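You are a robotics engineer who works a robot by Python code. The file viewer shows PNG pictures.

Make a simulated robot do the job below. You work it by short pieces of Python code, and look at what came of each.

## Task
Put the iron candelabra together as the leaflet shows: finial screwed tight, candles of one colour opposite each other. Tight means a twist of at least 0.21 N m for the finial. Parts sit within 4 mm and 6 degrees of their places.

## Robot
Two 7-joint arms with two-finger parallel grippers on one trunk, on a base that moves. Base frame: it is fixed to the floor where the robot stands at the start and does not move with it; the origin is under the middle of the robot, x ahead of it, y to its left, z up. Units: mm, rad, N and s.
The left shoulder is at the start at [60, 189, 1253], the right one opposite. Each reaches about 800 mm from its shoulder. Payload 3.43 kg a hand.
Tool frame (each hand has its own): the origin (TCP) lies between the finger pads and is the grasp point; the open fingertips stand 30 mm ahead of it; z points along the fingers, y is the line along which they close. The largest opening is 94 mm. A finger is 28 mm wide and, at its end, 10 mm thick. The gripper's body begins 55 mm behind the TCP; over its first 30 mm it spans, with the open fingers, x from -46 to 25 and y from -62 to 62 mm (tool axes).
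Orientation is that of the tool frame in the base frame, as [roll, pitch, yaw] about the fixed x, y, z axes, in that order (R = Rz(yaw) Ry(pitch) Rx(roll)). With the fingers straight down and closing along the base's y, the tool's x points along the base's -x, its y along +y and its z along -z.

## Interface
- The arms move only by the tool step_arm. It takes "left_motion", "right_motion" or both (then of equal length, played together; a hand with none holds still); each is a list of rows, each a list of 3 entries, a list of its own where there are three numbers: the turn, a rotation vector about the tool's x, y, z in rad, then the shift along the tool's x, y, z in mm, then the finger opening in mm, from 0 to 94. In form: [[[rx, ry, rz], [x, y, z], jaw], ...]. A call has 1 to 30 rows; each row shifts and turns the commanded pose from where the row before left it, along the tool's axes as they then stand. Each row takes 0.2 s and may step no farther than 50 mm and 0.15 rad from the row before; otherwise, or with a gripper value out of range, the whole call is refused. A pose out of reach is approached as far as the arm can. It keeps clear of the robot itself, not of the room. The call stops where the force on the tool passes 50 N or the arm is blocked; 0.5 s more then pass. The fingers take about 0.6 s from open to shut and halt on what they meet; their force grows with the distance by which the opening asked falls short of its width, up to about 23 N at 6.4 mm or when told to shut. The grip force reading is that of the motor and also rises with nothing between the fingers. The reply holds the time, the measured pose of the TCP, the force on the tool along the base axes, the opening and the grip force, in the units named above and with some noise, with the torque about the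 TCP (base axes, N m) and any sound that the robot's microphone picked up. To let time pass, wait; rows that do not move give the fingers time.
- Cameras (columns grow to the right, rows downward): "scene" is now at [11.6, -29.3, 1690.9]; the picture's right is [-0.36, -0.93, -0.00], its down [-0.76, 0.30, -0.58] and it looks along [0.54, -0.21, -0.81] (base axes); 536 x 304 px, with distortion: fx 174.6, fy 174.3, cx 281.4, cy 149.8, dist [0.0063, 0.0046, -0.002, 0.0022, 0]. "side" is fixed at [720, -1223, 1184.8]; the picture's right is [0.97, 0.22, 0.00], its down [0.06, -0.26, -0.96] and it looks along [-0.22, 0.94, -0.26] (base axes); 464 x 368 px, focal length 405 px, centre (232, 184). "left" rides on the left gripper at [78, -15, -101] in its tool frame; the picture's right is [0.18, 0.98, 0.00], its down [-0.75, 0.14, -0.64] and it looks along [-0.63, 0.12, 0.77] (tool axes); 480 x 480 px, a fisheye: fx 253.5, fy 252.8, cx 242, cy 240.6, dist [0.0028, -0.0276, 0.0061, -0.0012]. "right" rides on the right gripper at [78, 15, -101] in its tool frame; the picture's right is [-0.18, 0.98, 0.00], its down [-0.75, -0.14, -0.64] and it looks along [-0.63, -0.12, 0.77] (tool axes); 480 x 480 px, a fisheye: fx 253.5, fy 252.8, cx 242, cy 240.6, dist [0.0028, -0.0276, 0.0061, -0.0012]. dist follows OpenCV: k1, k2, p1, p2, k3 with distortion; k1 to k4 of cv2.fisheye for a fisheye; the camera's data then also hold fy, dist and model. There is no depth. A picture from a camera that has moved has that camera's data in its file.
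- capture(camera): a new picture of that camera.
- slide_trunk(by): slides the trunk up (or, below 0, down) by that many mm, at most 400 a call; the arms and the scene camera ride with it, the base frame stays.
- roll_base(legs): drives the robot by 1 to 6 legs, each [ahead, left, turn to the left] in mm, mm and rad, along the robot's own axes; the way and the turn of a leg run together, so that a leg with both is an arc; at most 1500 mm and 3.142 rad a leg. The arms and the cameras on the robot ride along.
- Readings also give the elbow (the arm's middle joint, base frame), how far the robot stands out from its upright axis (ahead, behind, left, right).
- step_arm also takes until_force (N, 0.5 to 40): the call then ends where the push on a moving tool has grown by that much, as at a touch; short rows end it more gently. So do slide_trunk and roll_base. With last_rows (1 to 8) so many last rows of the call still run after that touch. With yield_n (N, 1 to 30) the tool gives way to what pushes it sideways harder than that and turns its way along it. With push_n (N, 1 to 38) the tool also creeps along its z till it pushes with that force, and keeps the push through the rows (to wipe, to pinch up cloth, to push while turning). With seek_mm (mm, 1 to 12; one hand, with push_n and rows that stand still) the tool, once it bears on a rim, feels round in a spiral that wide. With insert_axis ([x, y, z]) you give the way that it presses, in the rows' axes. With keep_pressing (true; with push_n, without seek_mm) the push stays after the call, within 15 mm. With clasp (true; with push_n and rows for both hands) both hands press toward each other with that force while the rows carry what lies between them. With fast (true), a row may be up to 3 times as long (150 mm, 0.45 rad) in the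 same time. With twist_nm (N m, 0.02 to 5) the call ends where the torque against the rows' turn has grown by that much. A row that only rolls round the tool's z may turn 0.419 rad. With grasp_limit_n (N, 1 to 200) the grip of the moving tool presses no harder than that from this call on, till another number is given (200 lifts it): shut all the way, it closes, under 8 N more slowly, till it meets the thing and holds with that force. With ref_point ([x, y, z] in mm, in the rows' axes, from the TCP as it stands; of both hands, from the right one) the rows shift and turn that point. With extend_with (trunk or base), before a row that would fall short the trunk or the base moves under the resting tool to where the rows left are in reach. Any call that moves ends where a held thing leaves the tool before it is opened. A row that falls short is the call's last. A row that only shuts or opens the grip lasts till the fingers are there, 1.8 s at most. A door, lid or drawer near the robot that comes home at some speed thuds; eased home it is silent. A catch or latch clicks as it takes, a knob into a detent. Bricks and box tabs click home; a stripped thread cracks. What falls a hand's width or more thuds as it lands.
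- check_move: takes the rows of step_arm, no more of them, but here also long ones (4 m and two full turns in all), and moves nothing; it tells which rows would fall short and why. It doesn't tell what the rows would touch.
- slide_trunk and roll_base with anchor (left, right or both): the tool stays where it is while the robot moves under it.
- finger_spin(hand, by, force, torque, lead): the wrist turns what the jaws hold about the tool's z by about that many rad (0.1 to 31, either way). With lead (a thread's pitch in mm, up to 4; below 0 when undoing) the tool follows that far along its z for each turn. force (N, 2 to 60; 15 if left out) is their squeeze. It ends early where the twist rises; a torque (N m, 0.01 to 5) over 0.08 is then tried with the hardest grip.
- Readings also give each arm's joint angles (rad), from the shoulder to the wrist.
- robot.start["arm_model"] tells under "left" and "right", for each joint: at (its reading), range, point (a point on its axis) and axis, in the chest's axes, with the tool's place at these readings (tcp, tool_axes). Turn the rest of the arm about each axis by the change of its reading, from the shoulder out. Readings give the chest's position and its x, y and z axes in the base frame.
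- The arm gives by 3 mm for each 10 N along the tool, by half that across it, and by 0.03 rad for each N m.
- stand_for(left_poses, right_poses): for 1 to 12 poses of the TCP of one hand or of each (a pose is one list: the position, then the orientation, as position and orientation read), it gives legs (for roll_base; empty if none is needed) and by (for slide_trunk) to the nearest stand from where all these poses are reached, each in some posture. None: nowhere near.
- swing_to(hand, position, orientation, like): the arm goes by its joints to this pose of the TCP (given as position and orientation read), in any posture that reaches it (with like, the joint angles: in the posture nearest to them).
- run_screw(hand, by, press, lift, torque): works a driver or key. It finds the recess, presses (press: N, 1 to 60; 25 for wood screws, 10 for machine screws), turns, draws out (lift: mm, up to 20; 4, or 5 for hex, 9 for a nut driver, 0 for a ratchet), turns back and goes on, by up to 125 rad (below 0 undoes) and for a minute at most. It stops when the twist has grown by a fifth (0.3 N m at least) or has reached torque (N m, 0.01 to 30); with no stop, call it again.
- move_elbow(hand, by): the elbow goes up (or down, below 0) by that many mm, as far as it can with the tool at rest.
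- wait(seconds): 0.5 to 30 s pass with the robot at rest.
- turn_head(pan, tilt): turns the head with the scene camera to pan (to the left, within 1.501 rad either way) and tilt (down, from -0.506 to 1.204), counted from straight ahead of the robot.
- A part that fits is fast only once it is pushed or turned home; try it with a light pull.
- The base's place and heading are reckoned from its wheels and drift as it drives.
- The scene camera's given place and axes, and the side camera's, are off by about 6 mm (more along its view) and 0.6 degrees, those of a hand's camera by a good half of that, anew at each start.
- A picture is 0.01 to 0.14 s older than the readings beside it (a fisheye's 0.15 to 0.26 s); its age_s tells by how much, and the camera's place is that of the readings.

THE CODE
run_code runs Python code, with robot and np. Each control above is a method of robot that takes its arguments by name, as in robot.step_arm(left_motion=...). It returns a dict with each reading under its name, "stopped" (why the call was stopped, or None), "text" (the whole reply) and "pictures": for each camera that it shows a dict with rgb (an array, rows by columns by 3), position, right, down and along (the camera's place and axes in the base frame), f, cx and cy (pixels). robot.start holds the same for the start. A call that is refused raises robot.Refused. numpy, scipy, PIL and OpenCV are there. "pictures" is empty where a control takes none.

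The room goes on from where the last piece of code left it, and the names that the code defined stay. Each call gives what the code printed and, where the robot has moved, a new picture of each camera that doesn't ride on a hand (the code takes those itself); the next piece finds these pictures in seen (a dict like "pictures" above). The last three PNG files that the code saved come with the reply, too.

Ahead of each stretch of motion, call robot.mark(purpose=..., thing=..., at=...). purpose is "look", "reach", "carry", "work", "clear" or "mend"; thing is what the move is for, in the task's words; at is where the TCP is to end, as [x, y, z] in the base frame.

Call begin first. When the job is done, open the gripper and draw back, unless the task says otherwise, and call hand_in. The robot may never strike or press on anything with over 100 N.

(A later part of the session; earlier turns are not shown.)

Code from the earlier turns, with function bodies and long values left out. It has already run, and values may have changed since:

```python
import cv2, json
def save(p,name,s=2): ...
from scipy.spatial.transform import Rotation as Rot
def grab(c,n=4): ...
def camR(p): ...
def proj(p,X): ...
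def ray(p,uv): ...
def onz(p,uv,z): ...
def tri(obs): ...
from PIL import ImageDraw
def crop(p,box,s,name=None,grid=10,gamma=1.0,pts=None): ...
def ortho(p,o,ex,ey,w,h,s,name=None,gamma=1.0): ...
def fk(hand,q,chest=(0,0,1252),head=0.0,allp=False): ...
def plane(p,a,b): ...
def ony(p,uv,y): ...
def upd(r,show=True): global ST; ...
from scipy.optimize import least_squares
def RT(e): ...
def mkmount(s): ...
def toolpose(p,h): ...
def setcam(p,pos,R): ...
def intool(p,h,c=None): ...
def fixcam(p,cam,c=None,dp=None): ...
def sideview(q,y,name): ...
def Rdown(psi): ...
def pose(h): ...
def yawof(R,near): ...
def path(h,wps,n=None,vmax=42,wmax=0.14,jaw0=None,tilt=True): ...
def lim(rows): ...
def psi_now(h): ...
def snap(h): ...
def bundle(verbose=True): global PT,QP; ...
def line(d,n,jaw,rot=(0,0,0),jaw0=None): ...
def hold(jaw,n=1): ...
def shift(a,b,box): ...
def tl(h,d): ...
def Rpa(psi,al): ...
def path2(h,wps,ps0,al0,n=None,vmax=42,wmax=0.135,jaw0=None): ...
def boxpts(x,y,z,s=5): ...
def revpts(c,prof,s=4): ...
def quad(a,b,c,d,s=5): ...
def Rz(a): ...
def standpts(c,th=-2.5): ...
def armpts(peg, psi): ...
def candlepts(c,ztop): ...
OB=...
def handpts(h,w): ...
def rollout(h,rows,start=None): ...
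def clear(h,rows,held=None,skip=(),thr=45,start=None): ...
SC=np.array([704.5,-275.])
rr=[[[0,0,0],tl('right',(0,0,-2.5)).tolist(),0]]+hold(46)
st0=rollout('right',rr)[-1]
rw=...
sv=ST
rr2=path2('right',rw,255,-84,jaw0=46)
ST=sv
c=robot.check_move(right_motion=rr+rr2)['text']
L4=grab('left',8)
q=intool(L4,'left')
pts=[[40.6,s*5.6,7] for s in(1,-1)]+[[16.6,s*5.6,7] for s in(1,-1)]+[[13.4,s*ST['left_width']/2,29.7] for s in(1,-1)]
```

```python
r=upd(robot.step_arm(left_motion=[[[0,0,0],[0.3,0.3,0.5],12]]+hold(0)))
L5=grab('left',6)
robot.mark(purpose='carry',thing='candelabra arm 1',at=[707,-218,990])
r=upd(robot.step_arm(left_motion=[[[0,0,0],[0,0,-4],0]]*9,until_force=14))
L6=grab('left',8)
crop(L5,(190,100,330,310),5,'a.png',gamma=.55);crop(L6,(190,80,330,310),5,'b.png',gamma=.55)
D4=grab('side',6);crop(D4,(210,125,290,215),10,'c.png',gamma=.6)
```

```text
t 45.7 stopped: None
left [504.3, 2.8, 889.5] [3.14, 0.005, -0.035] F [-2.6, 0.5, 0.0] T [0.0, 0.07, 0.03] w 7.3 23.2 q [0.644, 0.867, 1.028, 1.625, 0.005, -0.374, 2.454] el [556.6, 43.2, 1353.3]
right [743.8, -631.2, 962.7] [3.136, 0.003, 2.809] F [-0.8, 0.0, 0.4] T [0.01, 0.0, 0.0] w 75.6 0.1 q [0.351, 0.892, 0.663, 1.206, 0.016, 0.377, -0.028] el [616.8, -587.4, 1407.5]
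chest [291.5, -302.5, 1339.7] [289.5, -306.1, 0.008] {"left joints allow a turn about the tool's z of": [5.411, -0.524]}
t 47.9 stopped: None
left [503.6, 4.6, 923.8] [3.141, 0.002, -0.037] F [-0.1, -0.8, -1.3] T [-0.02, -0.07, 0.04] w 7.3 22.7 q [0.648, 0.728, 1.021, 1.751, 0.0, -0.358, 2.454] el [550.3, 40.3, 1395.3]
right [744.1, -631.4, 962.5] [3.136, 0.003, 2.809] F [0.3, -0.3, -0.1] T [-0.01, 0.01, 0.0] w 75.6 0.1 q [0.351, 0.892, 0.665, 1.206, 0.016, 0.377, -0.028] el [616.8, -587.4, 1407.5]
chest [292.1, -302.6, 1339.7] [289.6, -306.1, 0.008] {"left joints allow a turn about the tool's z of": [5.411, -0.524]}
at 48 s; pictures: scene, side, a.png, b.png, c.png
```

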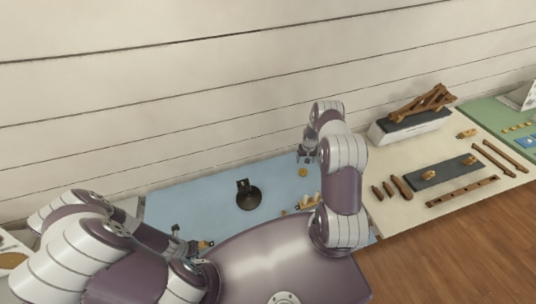

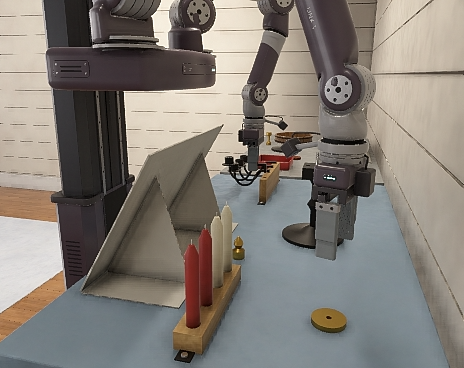

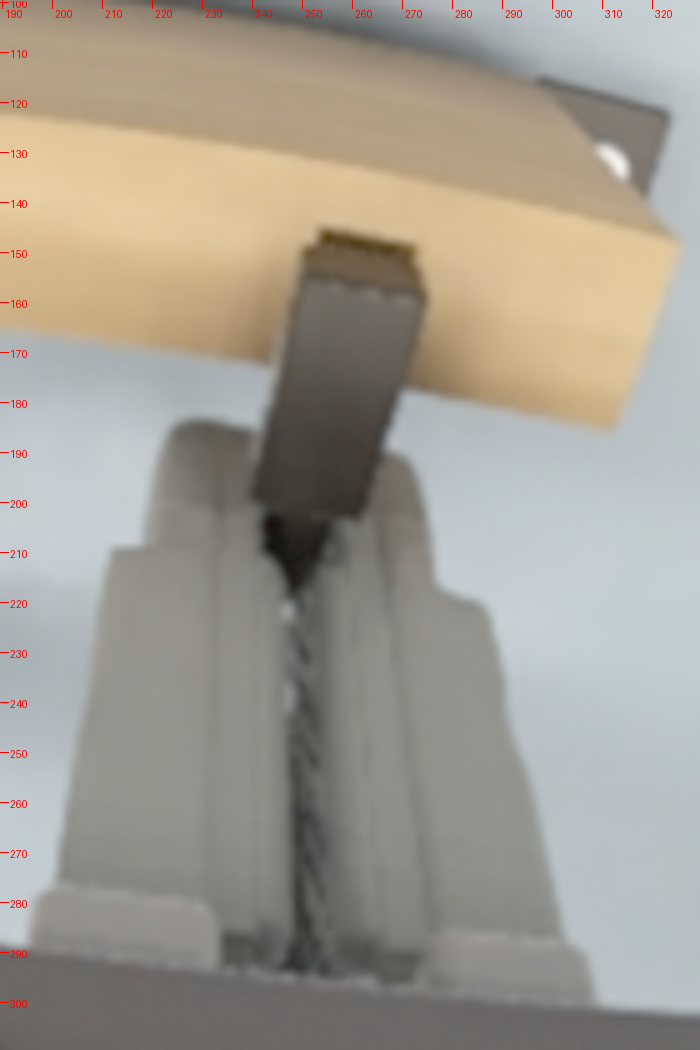

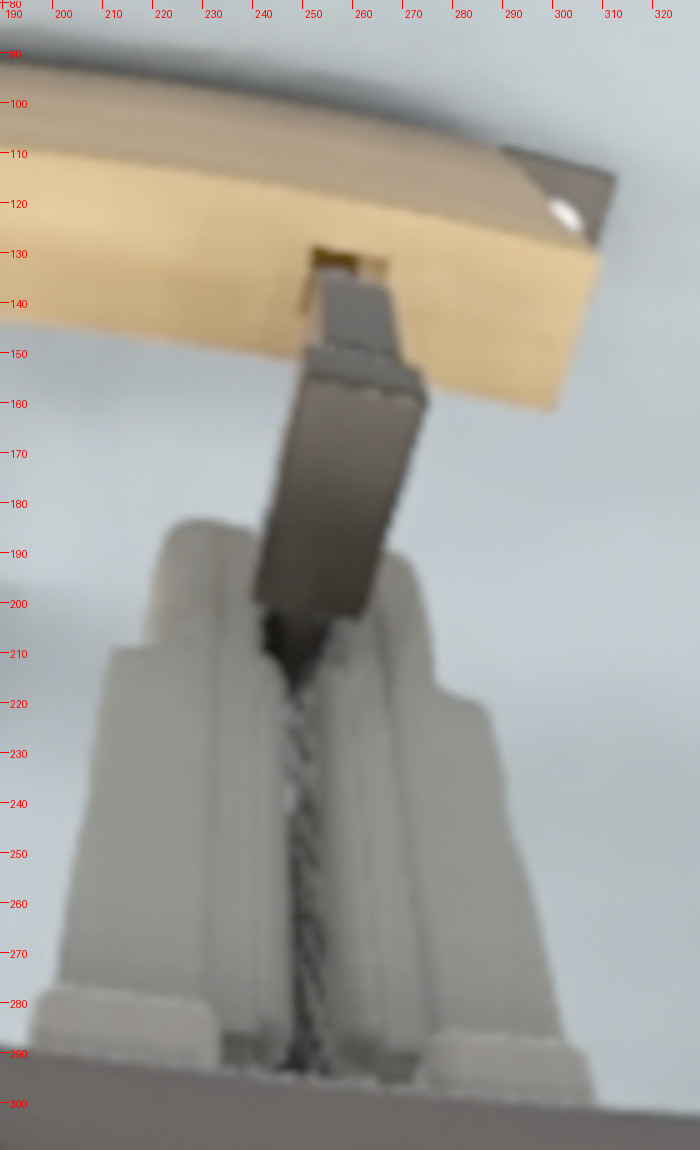

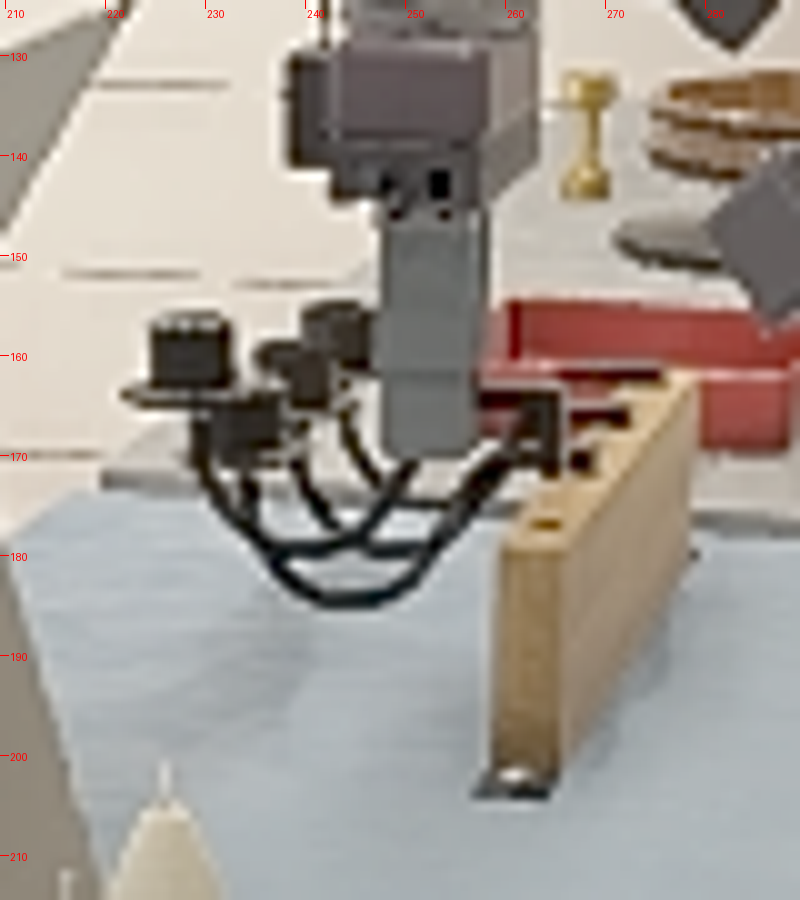

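```python
del OB['arm1']
HELD=(armpts(np.array([0,0,0.]),0)*[1,-1,-1])+[37,0,10.5]
HELD=np.vstack([HELD,boxpts((33,41),(-4,4),(10,31),3)])
TH=-2.5
def slot_tcp(psi,z,r=20,px=37):
    u=np.array([np.cos(np.radians(psi)),np.sin(np.radians(psi))]);return np.r_[SC-(r+px)*u,z]
tg=slot_tcp(267.5,1026)
lw=[((512,0,985),356,0),((600,-80,1050),315,0),((695,-195,1050),273,0),(tg,267.5,0)]
lr=path('left',lw,jaw0=0,vmax=36,wmax=.12)
print(tg,lim(lr));clear('left',[[a,b,7] for a,b,c in lr],held=HELD);c=robot.check_move(left_motion=lr)['text'];print(c)
if c.startswith('every'):
    r=upd(robot.step_arm(left_motion=lr))
    L7=grab('left',8);crop(L7,(180,50,340,230),6,'a.png',gamma=.5)
```

```text
[ 706.98630508 -218.05425137 1026.        ] (17, np.float64(0.118), np.float64(35.0))
clear left {('fing', 'rack'): (30, 1), ('held', 'rack'): (27, 1), ('held', 'arm2'): (36, 1), ('held', 'stand'): (12, 17), ('fing', 'stand'): (21, 17)}
every row is in reach
t 51.8 stopped: None
left [706.8, -219.2, 1026.6] [3.141, -0.001, -1.613] F [-0.4, -0.8, -1.0] T [-0.07, 0.0, 0.0] w 7.3 23.0 q [-0.29, 0.658, 0.595, 1.595, 0.009, 0.29, 1.806] el [598.5, -186.2, 1481.2]
right [743.8, -632.1, 962.3] [3.132, 0.001, 2.809] F [0.6, 0.7, -0.2] T [0.01, 0.01, 0.01] w 75.6 0.0 q [0.351, 0.888, 0.667, 1.208, 0.017, 0.374, -0.03] el [616.1, -586.6, 1406.8]
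chest [293.5, -302.8, 1339.6] [289.5, -306.1, 0.008] {"left joints allow a turn about the tool's z of": [4.712, -1.047]}
at 52 s; pictures: scene, side, a.png
```

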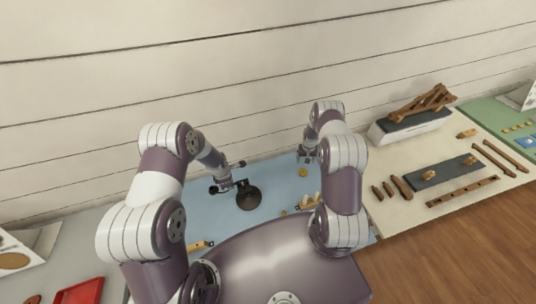

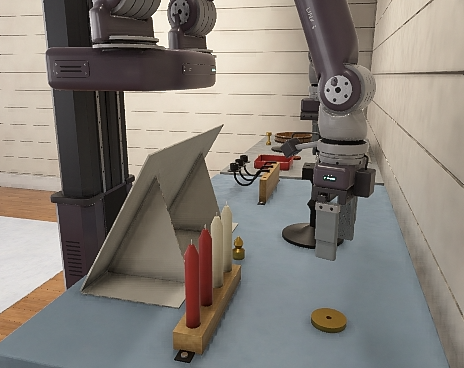

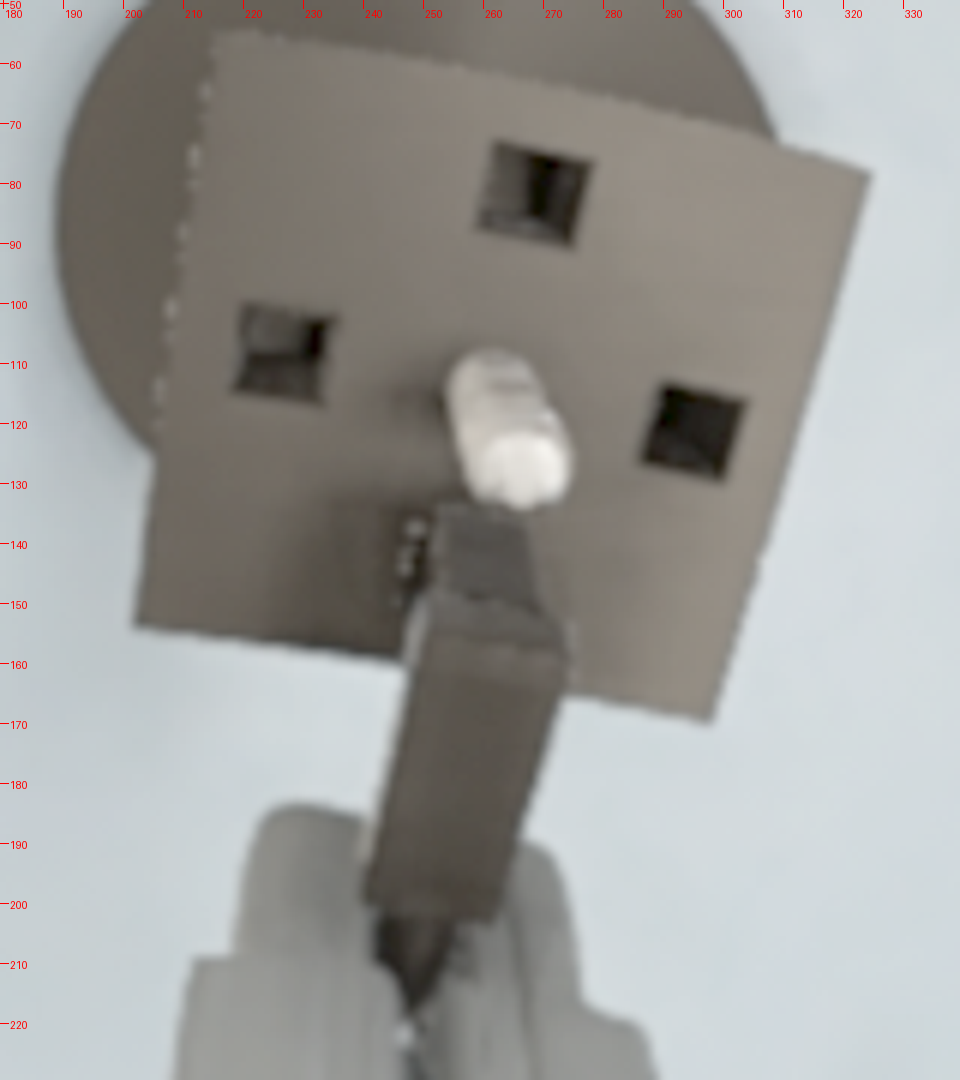

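```python
def hubmodel(a=31,r=20,b=4.4):
    M={'FL':(a,-a),'FR':(a,a),'NR':(-a,a),'NL':(-a,-a)}
    for n,(cx,cy) in dict(f=(r,0),l=(0,-r),r=(0,r),n=(-r,0)).items():
        M[n]=(cx,cy)
        for m,(sx,sy) in dict(FL=(1,-1),FR=(1,1),NR=(-1,1),NL=(-1,-1)).items(): M[n+m]=(cx+sx*b,cy+sy*b)
    return M
def fithub(p,h,ob,free=False,x0=(57,0,47,0)):
    q=intool(p,h)
    def pts(x,names):
        M=hubmodel(31,*x[6:8]) if free else hubmodel(31,*HG);X=np.array([[*M[n],0] for n in names],float)
        return Rot.from_rotvec([x[4],x[5],x[3]]).apply(X)+x[:3]
    f=lambda x:np.r_[(proj(q,pts(x,list(ob)))-np.array(list(ob.values()))).ravel()/.4,x[4:6]/.006]
    s=least_squares(f,np.r_[x0,0,0,[20,4.4] if free else []],loss='soft_l1');x=s.x
    print('hub',x[:3].round(2),'yaw',np.degrees(x[3]).round(2),'tilt',np.degrees(x[4:6]).round(2),x[6:].round(2),'rms',(np.sqrt(np.mean(s.fun**2))*.4).round(2),'hole',pts(x,['n']).round(2))
    return x,pts
ob=dict(FL=(215.3,54),FR=(324.8,78),NR=(298.4,170),NL=(201.5,154),fFL=(262,72.5),fFR=(278.3,76),fNR=(275.3,91.3),fNL=(258.6,88),lFL=(219.6,99.7),lFR=(235.8,101.8),lNR=(233.5,117),lNL=(218,115),rFL=(289.6,113),rFR=(304,116),rNR=(300,129.6),rNL=(285.8,126.7))
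x,pf=fithub(L7,'left',ob,True);HG=x[6:8]
q=intool(L6,'left')
def onx(p,uv,x):
    d=ray(p,uv);return p['position']+d*(x-p['position'][0])/d[0]
print('tab',[onz(q,uv,6.5).round(1) for uv in[(250.3,154.8),(275,159),(261.7,203),(240,199.3)]])
print('rack hole L6',[onz(q,uv,46.5).round(1) for uv in[(251.8,128.8),(267.3,131.5)]],'L5',[onz(q,uv,11).round(1) for uv in[(253.5,145.3),(272.7,148.5)]])
crop(L6,(240,122,285,167),22,'a.png',gamma=.6,grid=5);crop(L7,(240,122,285,167),22,'b.png',gamma=.5,grid=5)
```

```text
hub [52.07  0.27 49.82] yaw -0.51 tilt [0.15 0.12] [20.06  4.59] rms 0.33 hole [[32.    0.44 49.86]]
tab [array([41.1, -5.4,  6.5]), array([41.3,  5.6,  6.5]), array([17.7,  5. ,  6.5]), array([17.8, -5.7,  6.5])]
rack hole L6 [array([42.9, -3.6, 46.5]), array([43. ,  5.5, 46.5])] L5 [array([44.2, -4.4, 11. ]), array([44.5,  4.3, 11. ])]
at 52 s; pictures: a.png, b.png
```

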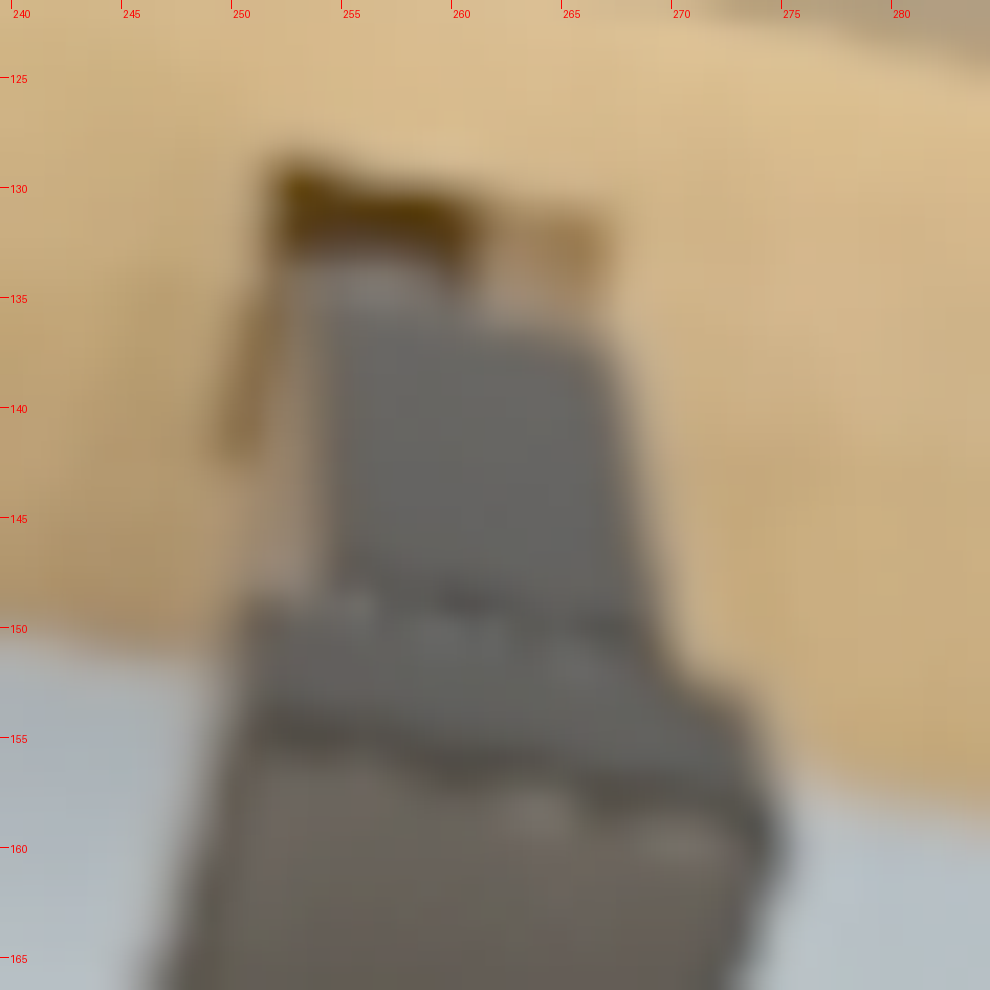

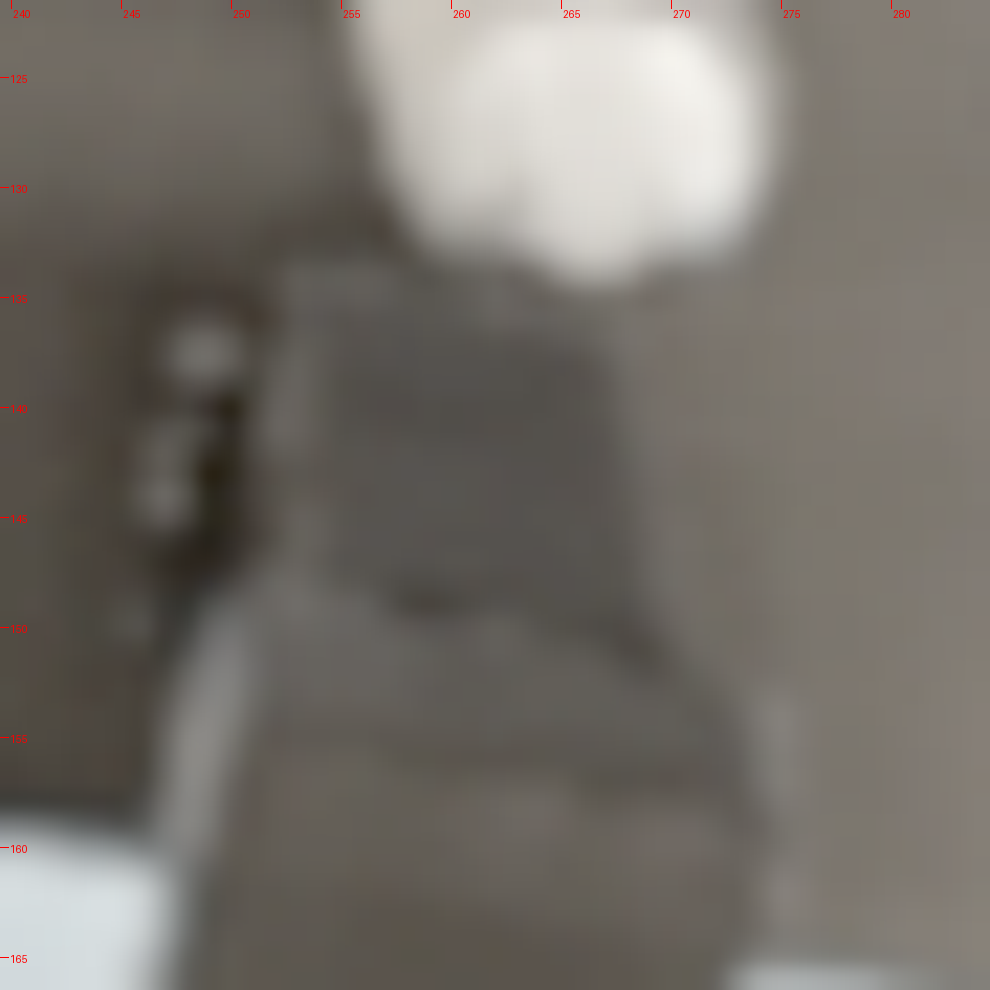

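```python
q=intool(L6,'left')
for z in(11.5,12.5,13.5): print('tab bottom',z,[onz(q,uv,z).round(2) for uv in[(250.3,148.6),(273.5,153.3)]])
for z in(28,30,32,34): print('tip',z,[onz(q,uv,z).round(2) for uv in[(253.5,135.2),(267.2,137.4)]],onz(q,(256,133.2),z+2).round(2))
im=ortho(fixcam(D4,'side'),(395,8,940),(1,-0.04,0),(0,0,-1),175,100,7,gamma=.6);d=ImageDraw.Draw(im)
for x in range(400,570,10): d.line([(x-395)*7,0,(x-395)*7,8],fill='red');d.text(((x-395)*7,10),str(x),fill='red')
for z in range(840,940,10): d.line([0,(940-z)*7,8,(940-z)*7],fill='red');d.text((10,(940-z)*7),str(z),fill='red')
im.save('a.png')
```

```text
tab bottom 11.5 [array([42.24, -5.46, 11.5 ]), array([42.1 ,  5.33, 11.5 ])]
tab bottom 12.5 [array([41.9 , -5.36, 12.5 ]), array([41.76,  5.53, 12.5 ])]
tab bottom 13.5 [array([41.57, -5.26, 13.5 ]), array([41.43,  5.72, 13.5 ])]
tip 28 [array([44.27, -3.7 , 28.  ]), array([44.5 ,  3.35, 28.  ])] [45.05 -2.47 30.  ]
tip 30 [array([43.72, -3.5 , 30.  ]), array([43.96,  3.66, 30.  ])] [44.52 -2.25 32.  ]
tip 32 [array([43.17, -3.3 , 32.  ]), array([43.41,  3.97, 32.  ])] [43.99 -2.04 34.  ]
tip 34 [array([42.62, -3.1 , 34.  ]), array([42.86,  4.29, 34.  ])] [43.46 -1.82 36.  ]
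at 52 s; pictures: a.png
```

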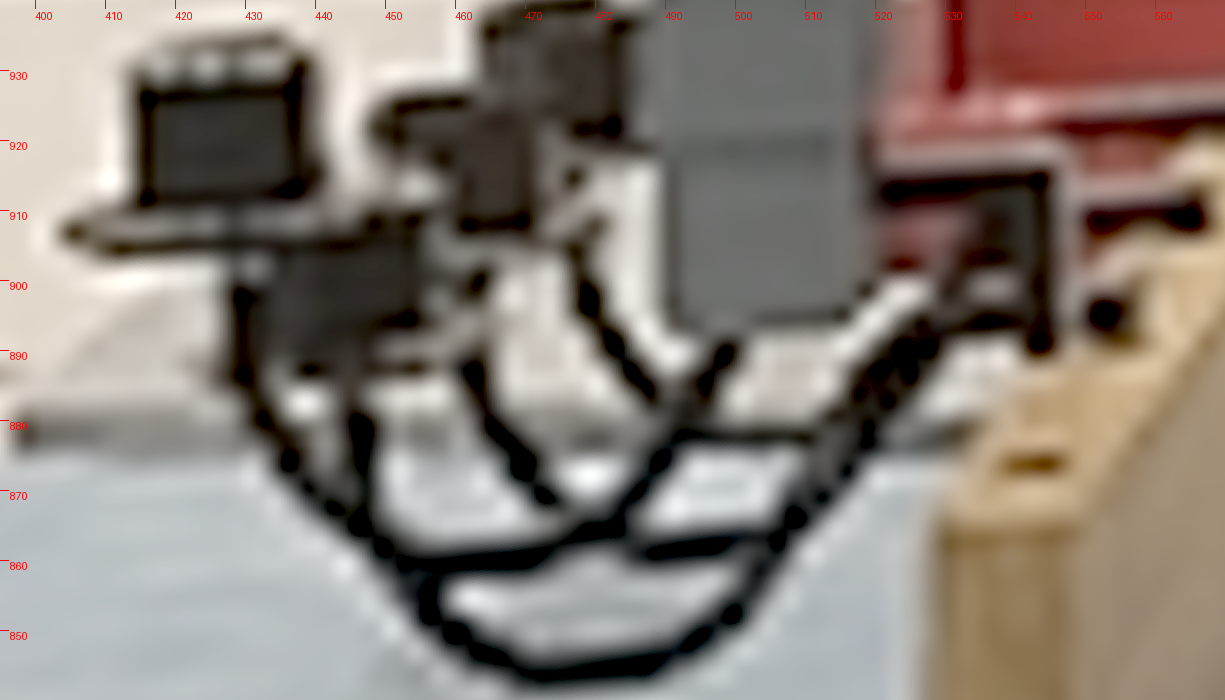

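```python
def relrows(d,rv,n,jaw,jaw0=None):
    """straight move by d and turn rv, both in the tool axes at the start"""
    w=np.ones(n)
    if n>=5: w[0]=w[-1]=.4;w[-2]=.75
    elif n>=2: w[-1]=.5
    w/=w.sum();u=np.cumsum(w);rows=[];R=np.eye(3)
    for a,uu in zip(w,u):
        rows.append([(np.array(rv,float)*a).tolist(),(R.T@(np.array(d,float)*a)).tolist(),float(jaw if jaw0 is None else jaw0+(jaw-jaw0)*uu)]);R=R@Rot.from_rotvec(np.array(rv,float)*a).as_matrix()
    return rows
TIP=np.array([39.4,0.4,35.])
rv=np.radians([0,-2,-0.5]);hole=np.array([32.2,0.44,49.0])
d=hole-[0,0,3.5]-Rot.from_rotvec(rv).apply(TIP);print(d)
r=upd(robot.step_arm(left_motion=relrows(d,rv,3,0)))
L8=grab('left',8);crop(L8,(190,40,350,200),7,'a.png',gamma=.5)
```

```text
[-5.95652168  0.37844068  9.14623729]
t 52.7 stopped: None
left [709.3, -214.5, 1018.1] [-3.14, 0.032, -1.606] F [-0.8, 0.5, -1.8] T [-0.05, -0.02, 0.0] w 7.3 23.0 q [-0.293, 0.682, 0.602, 1.574, -0.108, 0.286, 1.929] el [601.0, -187.0, 1474.9]
right [744.3, -632.2, 962.1] [3.132, 0.001, 2.809] F [-0.7, 0.2, -0.3] T [0.0, 0.0, -0.01] w 75.6 0.1 q [0.351, 0.888, 0.665, 1.208, 0.017, 0.375, -0.03] el [616.1, -586.6, 1406.8]
chest [294.0, -303.0, 1339.6] [289.6, -306.1, 0.008] {"left joints allow a turn about the tool's z of": [4.887, -1.047]}
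at 53 s; pictures: scene, side, a.png
```

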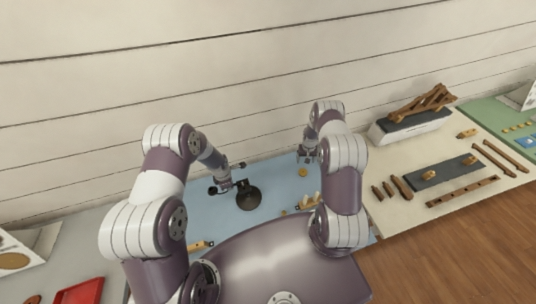

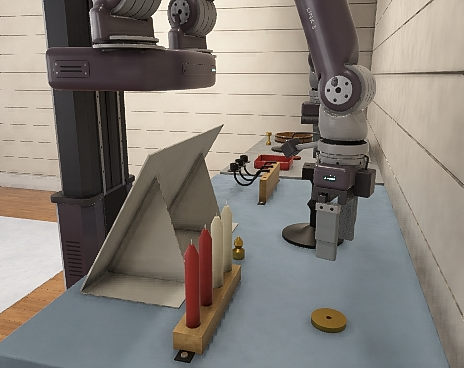

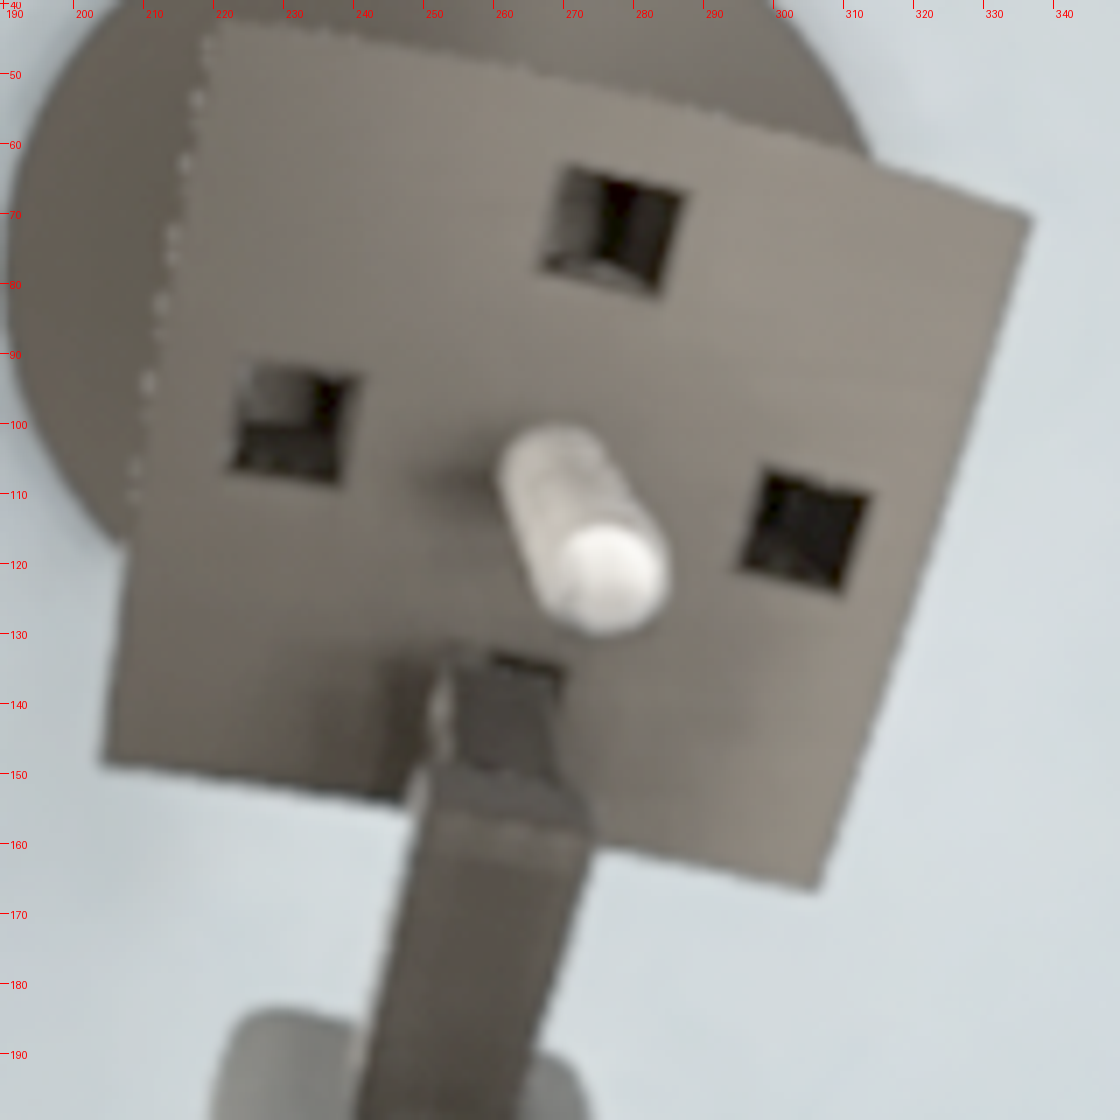

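```python
from scipy.ndimage import map_coordinates,gaussian_filter
def edgefit(p,h,segs_fn,x0,prior,mask=None,rng=(5,3,2,1.5),name=None,box=None,s=6):
    """segs_fn(x)->(points Nx3, tangents Nx3, polarity) in tool frame; polarity +1: brighter outside(left of tangent), 0 any"""
    q=intool(p,h);g=np.log(gaussian_filter(p['rgb'].astype(float),(.7,.7,0))+12);x=np.array(x0,float)
    for R_ in rng:
        X,T,pol=segs_fn(x);u=proj(q,X);t=proj(q,X+.3*T)-u;t/=np.linalg.norm(t,axis=1)[:,None];n=np.c_[t[:,1],-t[:,0]]
        ds=np.arange(-R_-.5,R_+.51,.25);S=u[:,None]+ds[None,:,None]*n[:,None]
        V=np.stack([map_coordinates(g[...,c],[S[...,1],S[...,0]],order=3,mode='nearest') for c in range(3)],-1)
        V=np.exp(V)**.6
        G=(V[:,4:]-V[:,:-4]);dd=ds[2:-2]
        G=np.where(pol[:,None]==0,np.linalg.norm(G,axis=2),pol[:,None]*G.sum(2)/1.73)
        k=G.argmax(1);st=G.max(1);ok=(k>0)&(k<len(dd)-1)&(st>.22)&(u>3).all(1)&(u<476).all(1)
        if mask is not None: ok&=~mask(u)
        tg=u+dd[k][:,None]*n;w=np.clip(st/1.0,.3,1)[ok]
        f=lambda x:np.r_[w*((proj(q,segs_fn(x)[0])-tg)*n).sum(1)[ok]/.5,prior(x)]
        sol=least_squares(f,x,loss='cauchy');x=sol.x
    if name: crop(p,box,s,name,gamma=.5,pts=proj(q,segs_fn(x)[0])[ok])
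    return x,ok.sum(),np.median(np.abs(sol.fun[:ok.sum()]))*.5
def square(c,b,n):
    t=np.linspace(-1,1,n+2)[1:-1]*b;o=np.ones(n)*b
    X=np.vstack([np.c_[o,t],np.c_[-t,o],np.c_[-o,-t],np.c_[t,-o]])+c
    T=np.repeat([[0,1],[-1,0],[0,-1],[1,0]],n,0);return np.c_[X,np.zeros(4*n)],np.c_[T,np.zeros(4*n)]
def hubsegs(holes):
    parts=[square((0,0),31,24)]+[square(dict(f=(20.05,0),l=(0,-20.05),r=(0,20.05),n=(-20.05,0))[k],4.5,5) for k in holes]
    X=np.vstack([a for a,b in parts]);T=np.vstack([b for a,b in parts]);pol=np.r_[np.zeros(96),np.ones(20*len(holes))]
    def fn(x):
        R=Rot.from_rotvec([x[4],x[5],x[3]]);return R.apply(X)+x[:3],R.apply(T),pol
    return fn
from matplotlib.path import Path as MP
```

```text
Traceback (most recent call last):
  File "code43", line 30, in <module>
    from matplotlib.path import Path as MP
ModuleNotFoundError: No module named 'matplotlib'
at 53 s; pictures: none, as the robot has not moved
```

```python
def polymask(*polys):
    M=np.zeros((480,480),np.uint8)
    for P_ in polys: cv2.fillPoly(M,[np.array(P_,np.int32)],1)
    return lambda u:M[np.clip(u[:,1].round().astype(int),0,479),np.clip(u[:,0].round().astype(int),0,479)]>0
ARMMASK=[(246,128),(274,130),(281,160),(270,186),(290,190),(320,300),(190,300),(214,180),(236,180)]
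def hubfit(p,x0,tilt=(0,0),holes='flr',name=None,extra=(),h='left',rng=(6,4,2.5,1.5,1.5),box=(190,30,350,200)):
    x,n,e=edgefit(p,h,hubsegs(holes),np.r_[x0,tilt],lambda x:(x[4:6]-tilt)/.005,polymask(ARMMASK,*extra) if h=='left' else None,rng=rng,name=name,box=box)
    R=Rot.from_rotvec([x[4],x[5],x[3]]);hole=R.apply([-20.05,0,0])+x[:3]
    print('hub',x[:3].round(2),'yaw',np.degrees(x[3]).round(2),'tilt',np.degrees(x[4:6]).round(2),'n',n,'med',e.round(2),'hole',hole.round(2))
    return x,hole,R
hubfit(L7,(52,0,49.5,0))
x,hole,Rh=hubfit(L8,(59.4,1.5,38,0),tilt=(0,np.radians(2)),name='a.png')
```

```text
hub [52.02  0.12 49.71] yaw -0.48 tilt [0.11 0.57] n 144 med 0.26 hole [31.97  0.29 49.91]
hub [58.72  2.06 40.11] yaw 0.13 tilt [0.48 2.02] n 141 med 0.25 hole [38.69  2.01 40.82]
at 53 s; pictures: a.png
```

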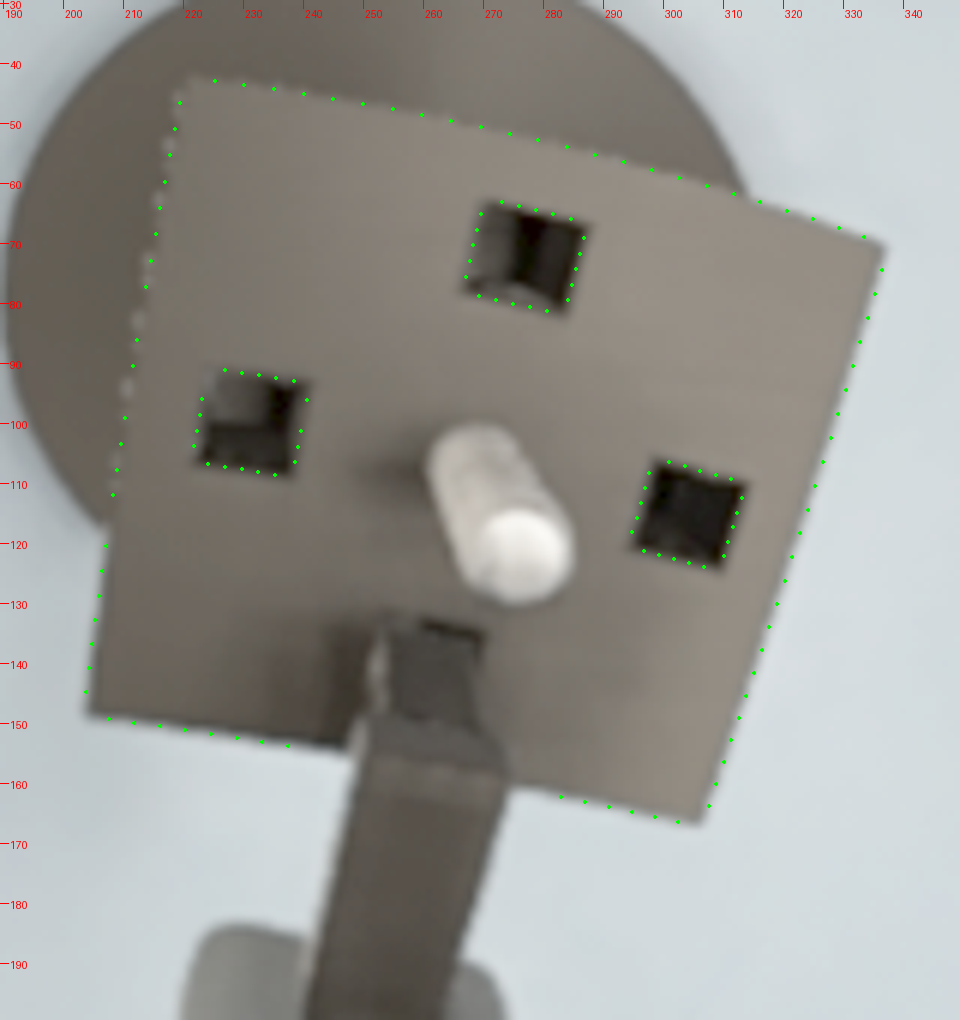

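```python
robot.mark(purpose='work',thing='candelabra arm 1',at=[707.5,-214,990])
ax=np.array([np.sin(np.radians(2)),0,np.cos(np.radians(2))])
rows=[[[0,0,0],(np.array([-0.7,1.5,0])+ax*1).tolist(),0],[[0,0,0],(ax*2).tolist(),0]]+[[[0,0,0],(ax*2.5).tolist(),0]]*12
r=upd(robot.step_arm(left_motion=rows,until_force=4))
L9=grab('left',8);crop(L9,(180,40,380,230),5,'a.png',gamma=.5)
```

```text
t 55.5 stopped: stopped in row 12 (left hand): the force on the tool changed by as much as was asked; the commanded pose now lies on the row's line, as far along as the tool got
left [706.9, -214.3, 995.5] [3.141, 0.032, -1.608] F [-0.9, -1.3, -2.3] T [-0.06, 0.0, -0.02] w 7.3 23.3 q [-0.295, 0.744, 0.618, 1.534, -0.122, 0.253, 1.943] el [606.7, -190.9, 1455.9]
right [743.9, -631.5, 962.9] [3.135, 0.002, 2.808] F [0.0, -0.1, -1.1] T [0.02, 0.04, -0.03] w 75.6 0.1 q [0.351, 0.888, 0.665, 1.208, 0.017, 0.375, -0.03] el [616.1, -586.6, 1406.8]
chest [292.9, -304.9, 1339.8] [289.5, -306.1, 0.008] {"left joints allow a turn about the tool's z of": [4.887, -1.047], 'stopped in row 12 (left hand)': "the force on the tool changed by as much as was asked; the commanded pose now lies on the row's line, as far along as the tool got"}
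at 56 s; pictures: scene, side, a.png
```

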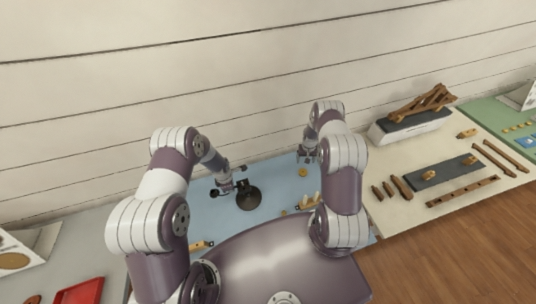

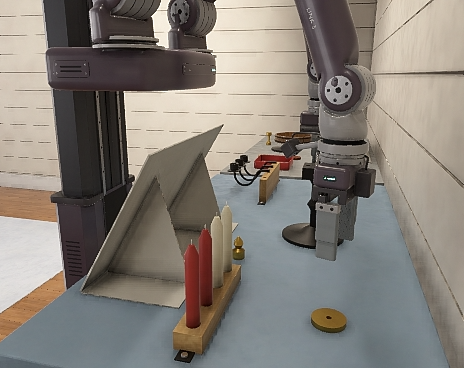

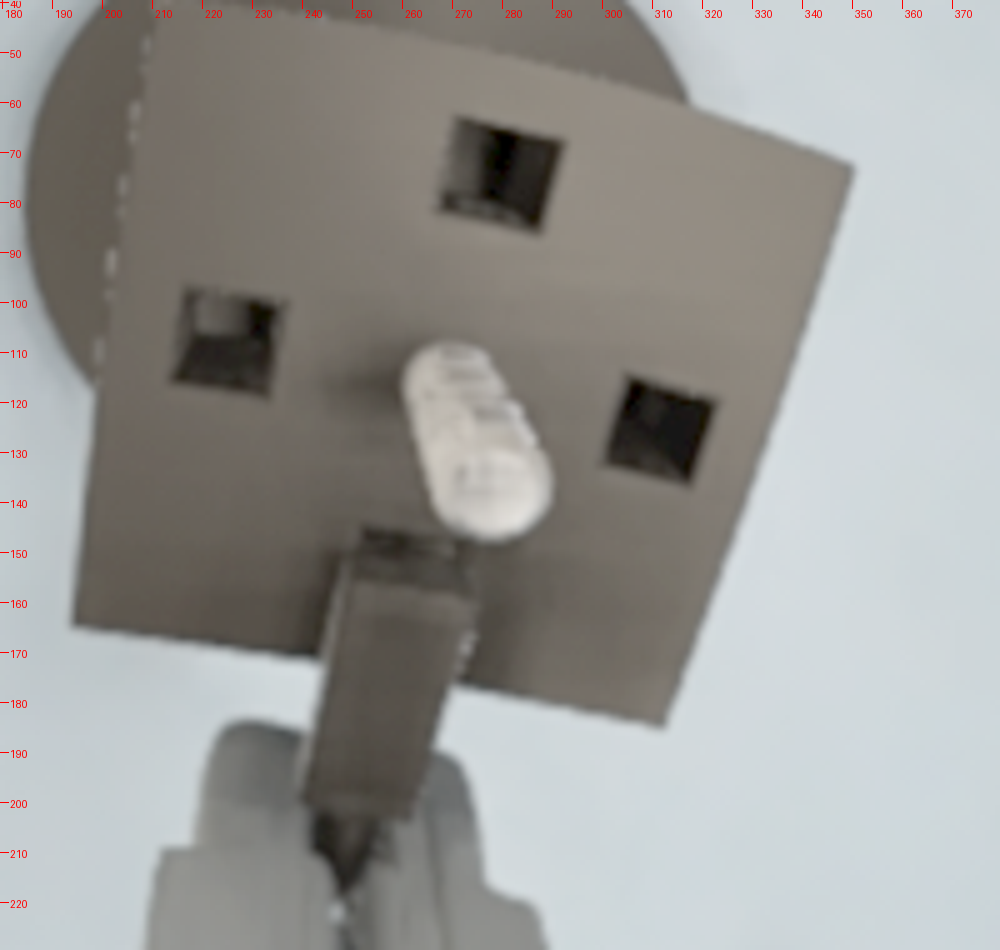

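```python
x,hole,Rh=hubfit(L9,(58.5,0,17.5,0),tilt=(0,np.radians(2)),name='a.png',box=(180,25,370,230))
crop(L9,(230,135,290,215),12,'b.png',gamma=.5,grid=5)
print(shift(L6,L9,(236,190,270,222)),shift(L6,L8,(236,190,270,222)))
```

```text
hub [58.08  0.22 16.72] yaw 0.02 tilt [0.68 2.17] n 142 med 0.25 hole [38.05  0.2  17.48]
[-0.02 -0.14] [ 0.02 -0.08]
at 56 s; pictures: a.png, b.png
```

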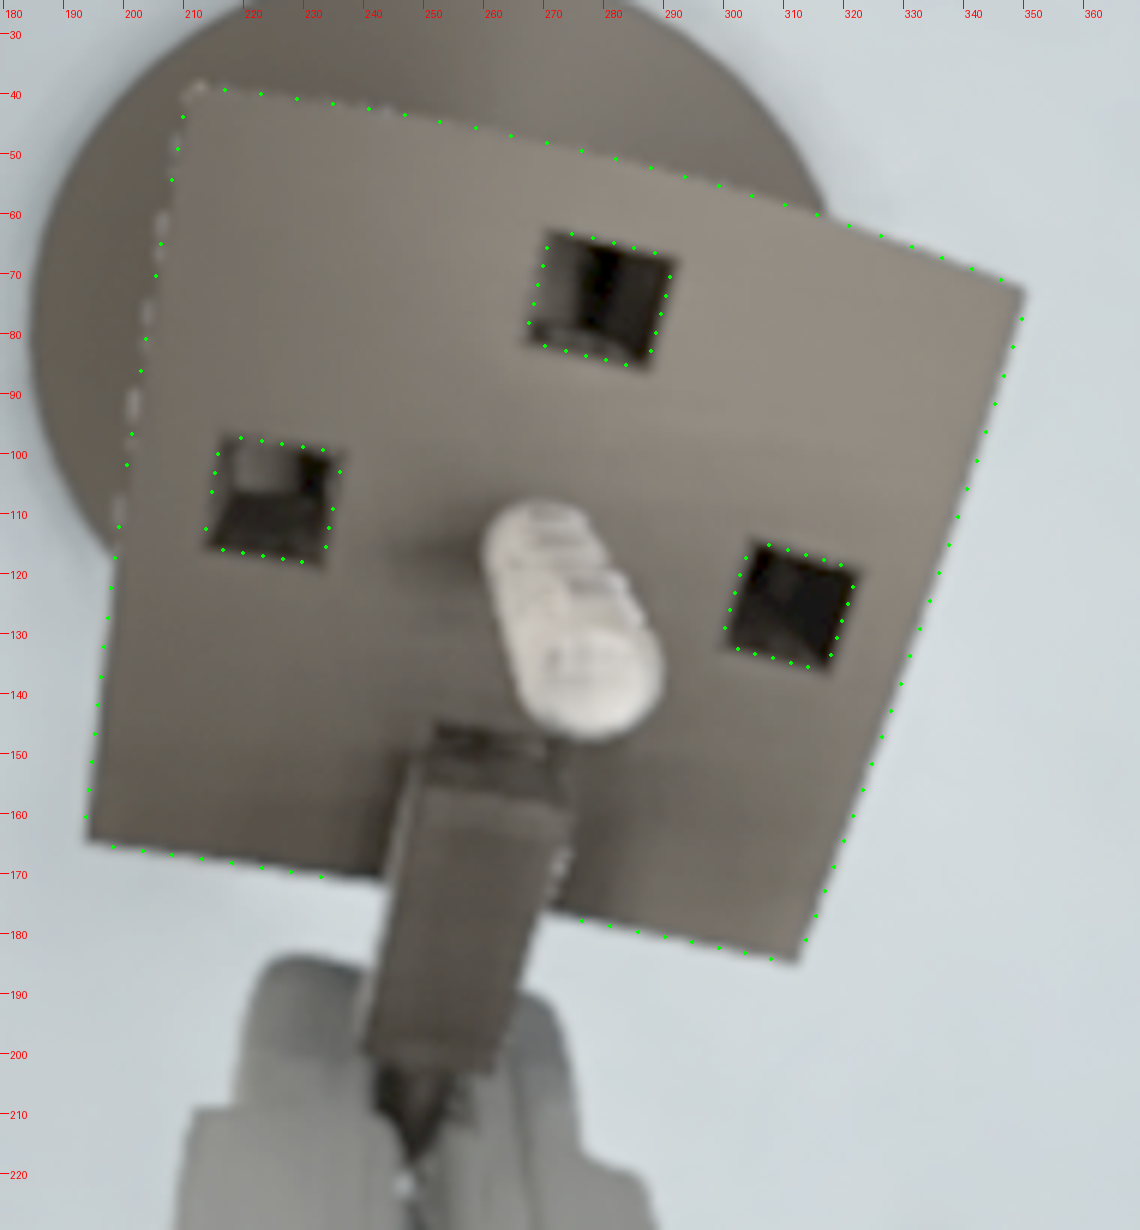

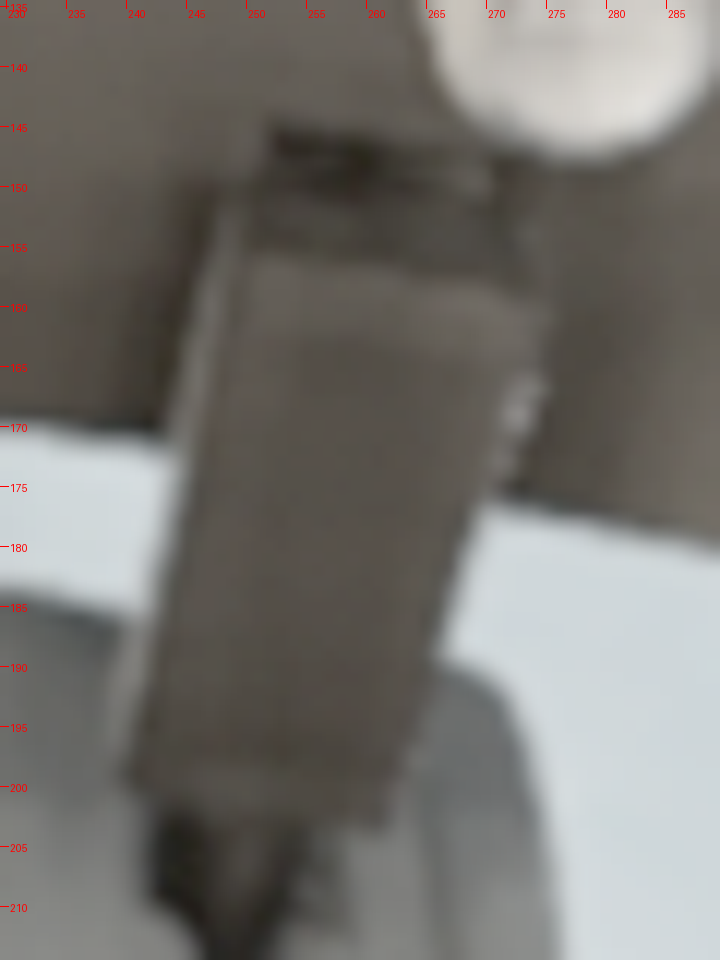

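```python
r=upd(robot.step_arm(left_motion=[[[0,0,0],(ax*1.5+[-0.05,0,0]).tolist(),0]]*7,until_force=7))
L10=grab('left',8)
x,hole,Rh=hubfit(L10,(58,0,12.5,0),tilt=(0,np.radians(2)),name='a.png',box=(180,25,370,230))
print(shift(L6,L10,(236,190,270,222)))
```

```text
t 56.9 stopped: stopped in row 4 (left hand): the force on the tool changed by as much as was asked; the commanded pose now lies on the row's line, as far along as the tool got
left [706.3, -214.1, 994.9] [3.141, 0.034, -1.606] F [-1.6, -1.0, 0.5] T [-0.04, 0.0, 0.0] w 7.3 23.0 q [-0.295, 0.747, 0.618, 1.531, -0.124, 0.253, 1.944] el [607.1, -190.4, 1456.6]
right [743.8, -631.5, 963.0] [3.134, 0.001, 2.81] F [-0.3, -1.1, 0.1] T [0.0, -0.03, 0.0] w 75.6 0.1 q [0.351, 0.89, 0.665, 1.208, 0.017, 0.375, -0.03] el [616.1, -586.6, 1406.8]
chest [292.6, -304.9, 1339.8] [289.5, -306.1, 0.008] {"left joints allow a turn about the tool's z of": [4.887, -1.047], 'stopped in row 4 (left hand)': "the force on the tool changed by as much as was asked; the commanded pose now lies on the row's line, as far along as the tool got"}
hub [58.02  0.24 15.85] yaw 0.04 tilt [0.55 2.13] n 145 med 0.25 hole [37.99  0.22 16.59]
[ 0.06 -0.13]
at 57 s; pictures: scene, side, a.png
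```

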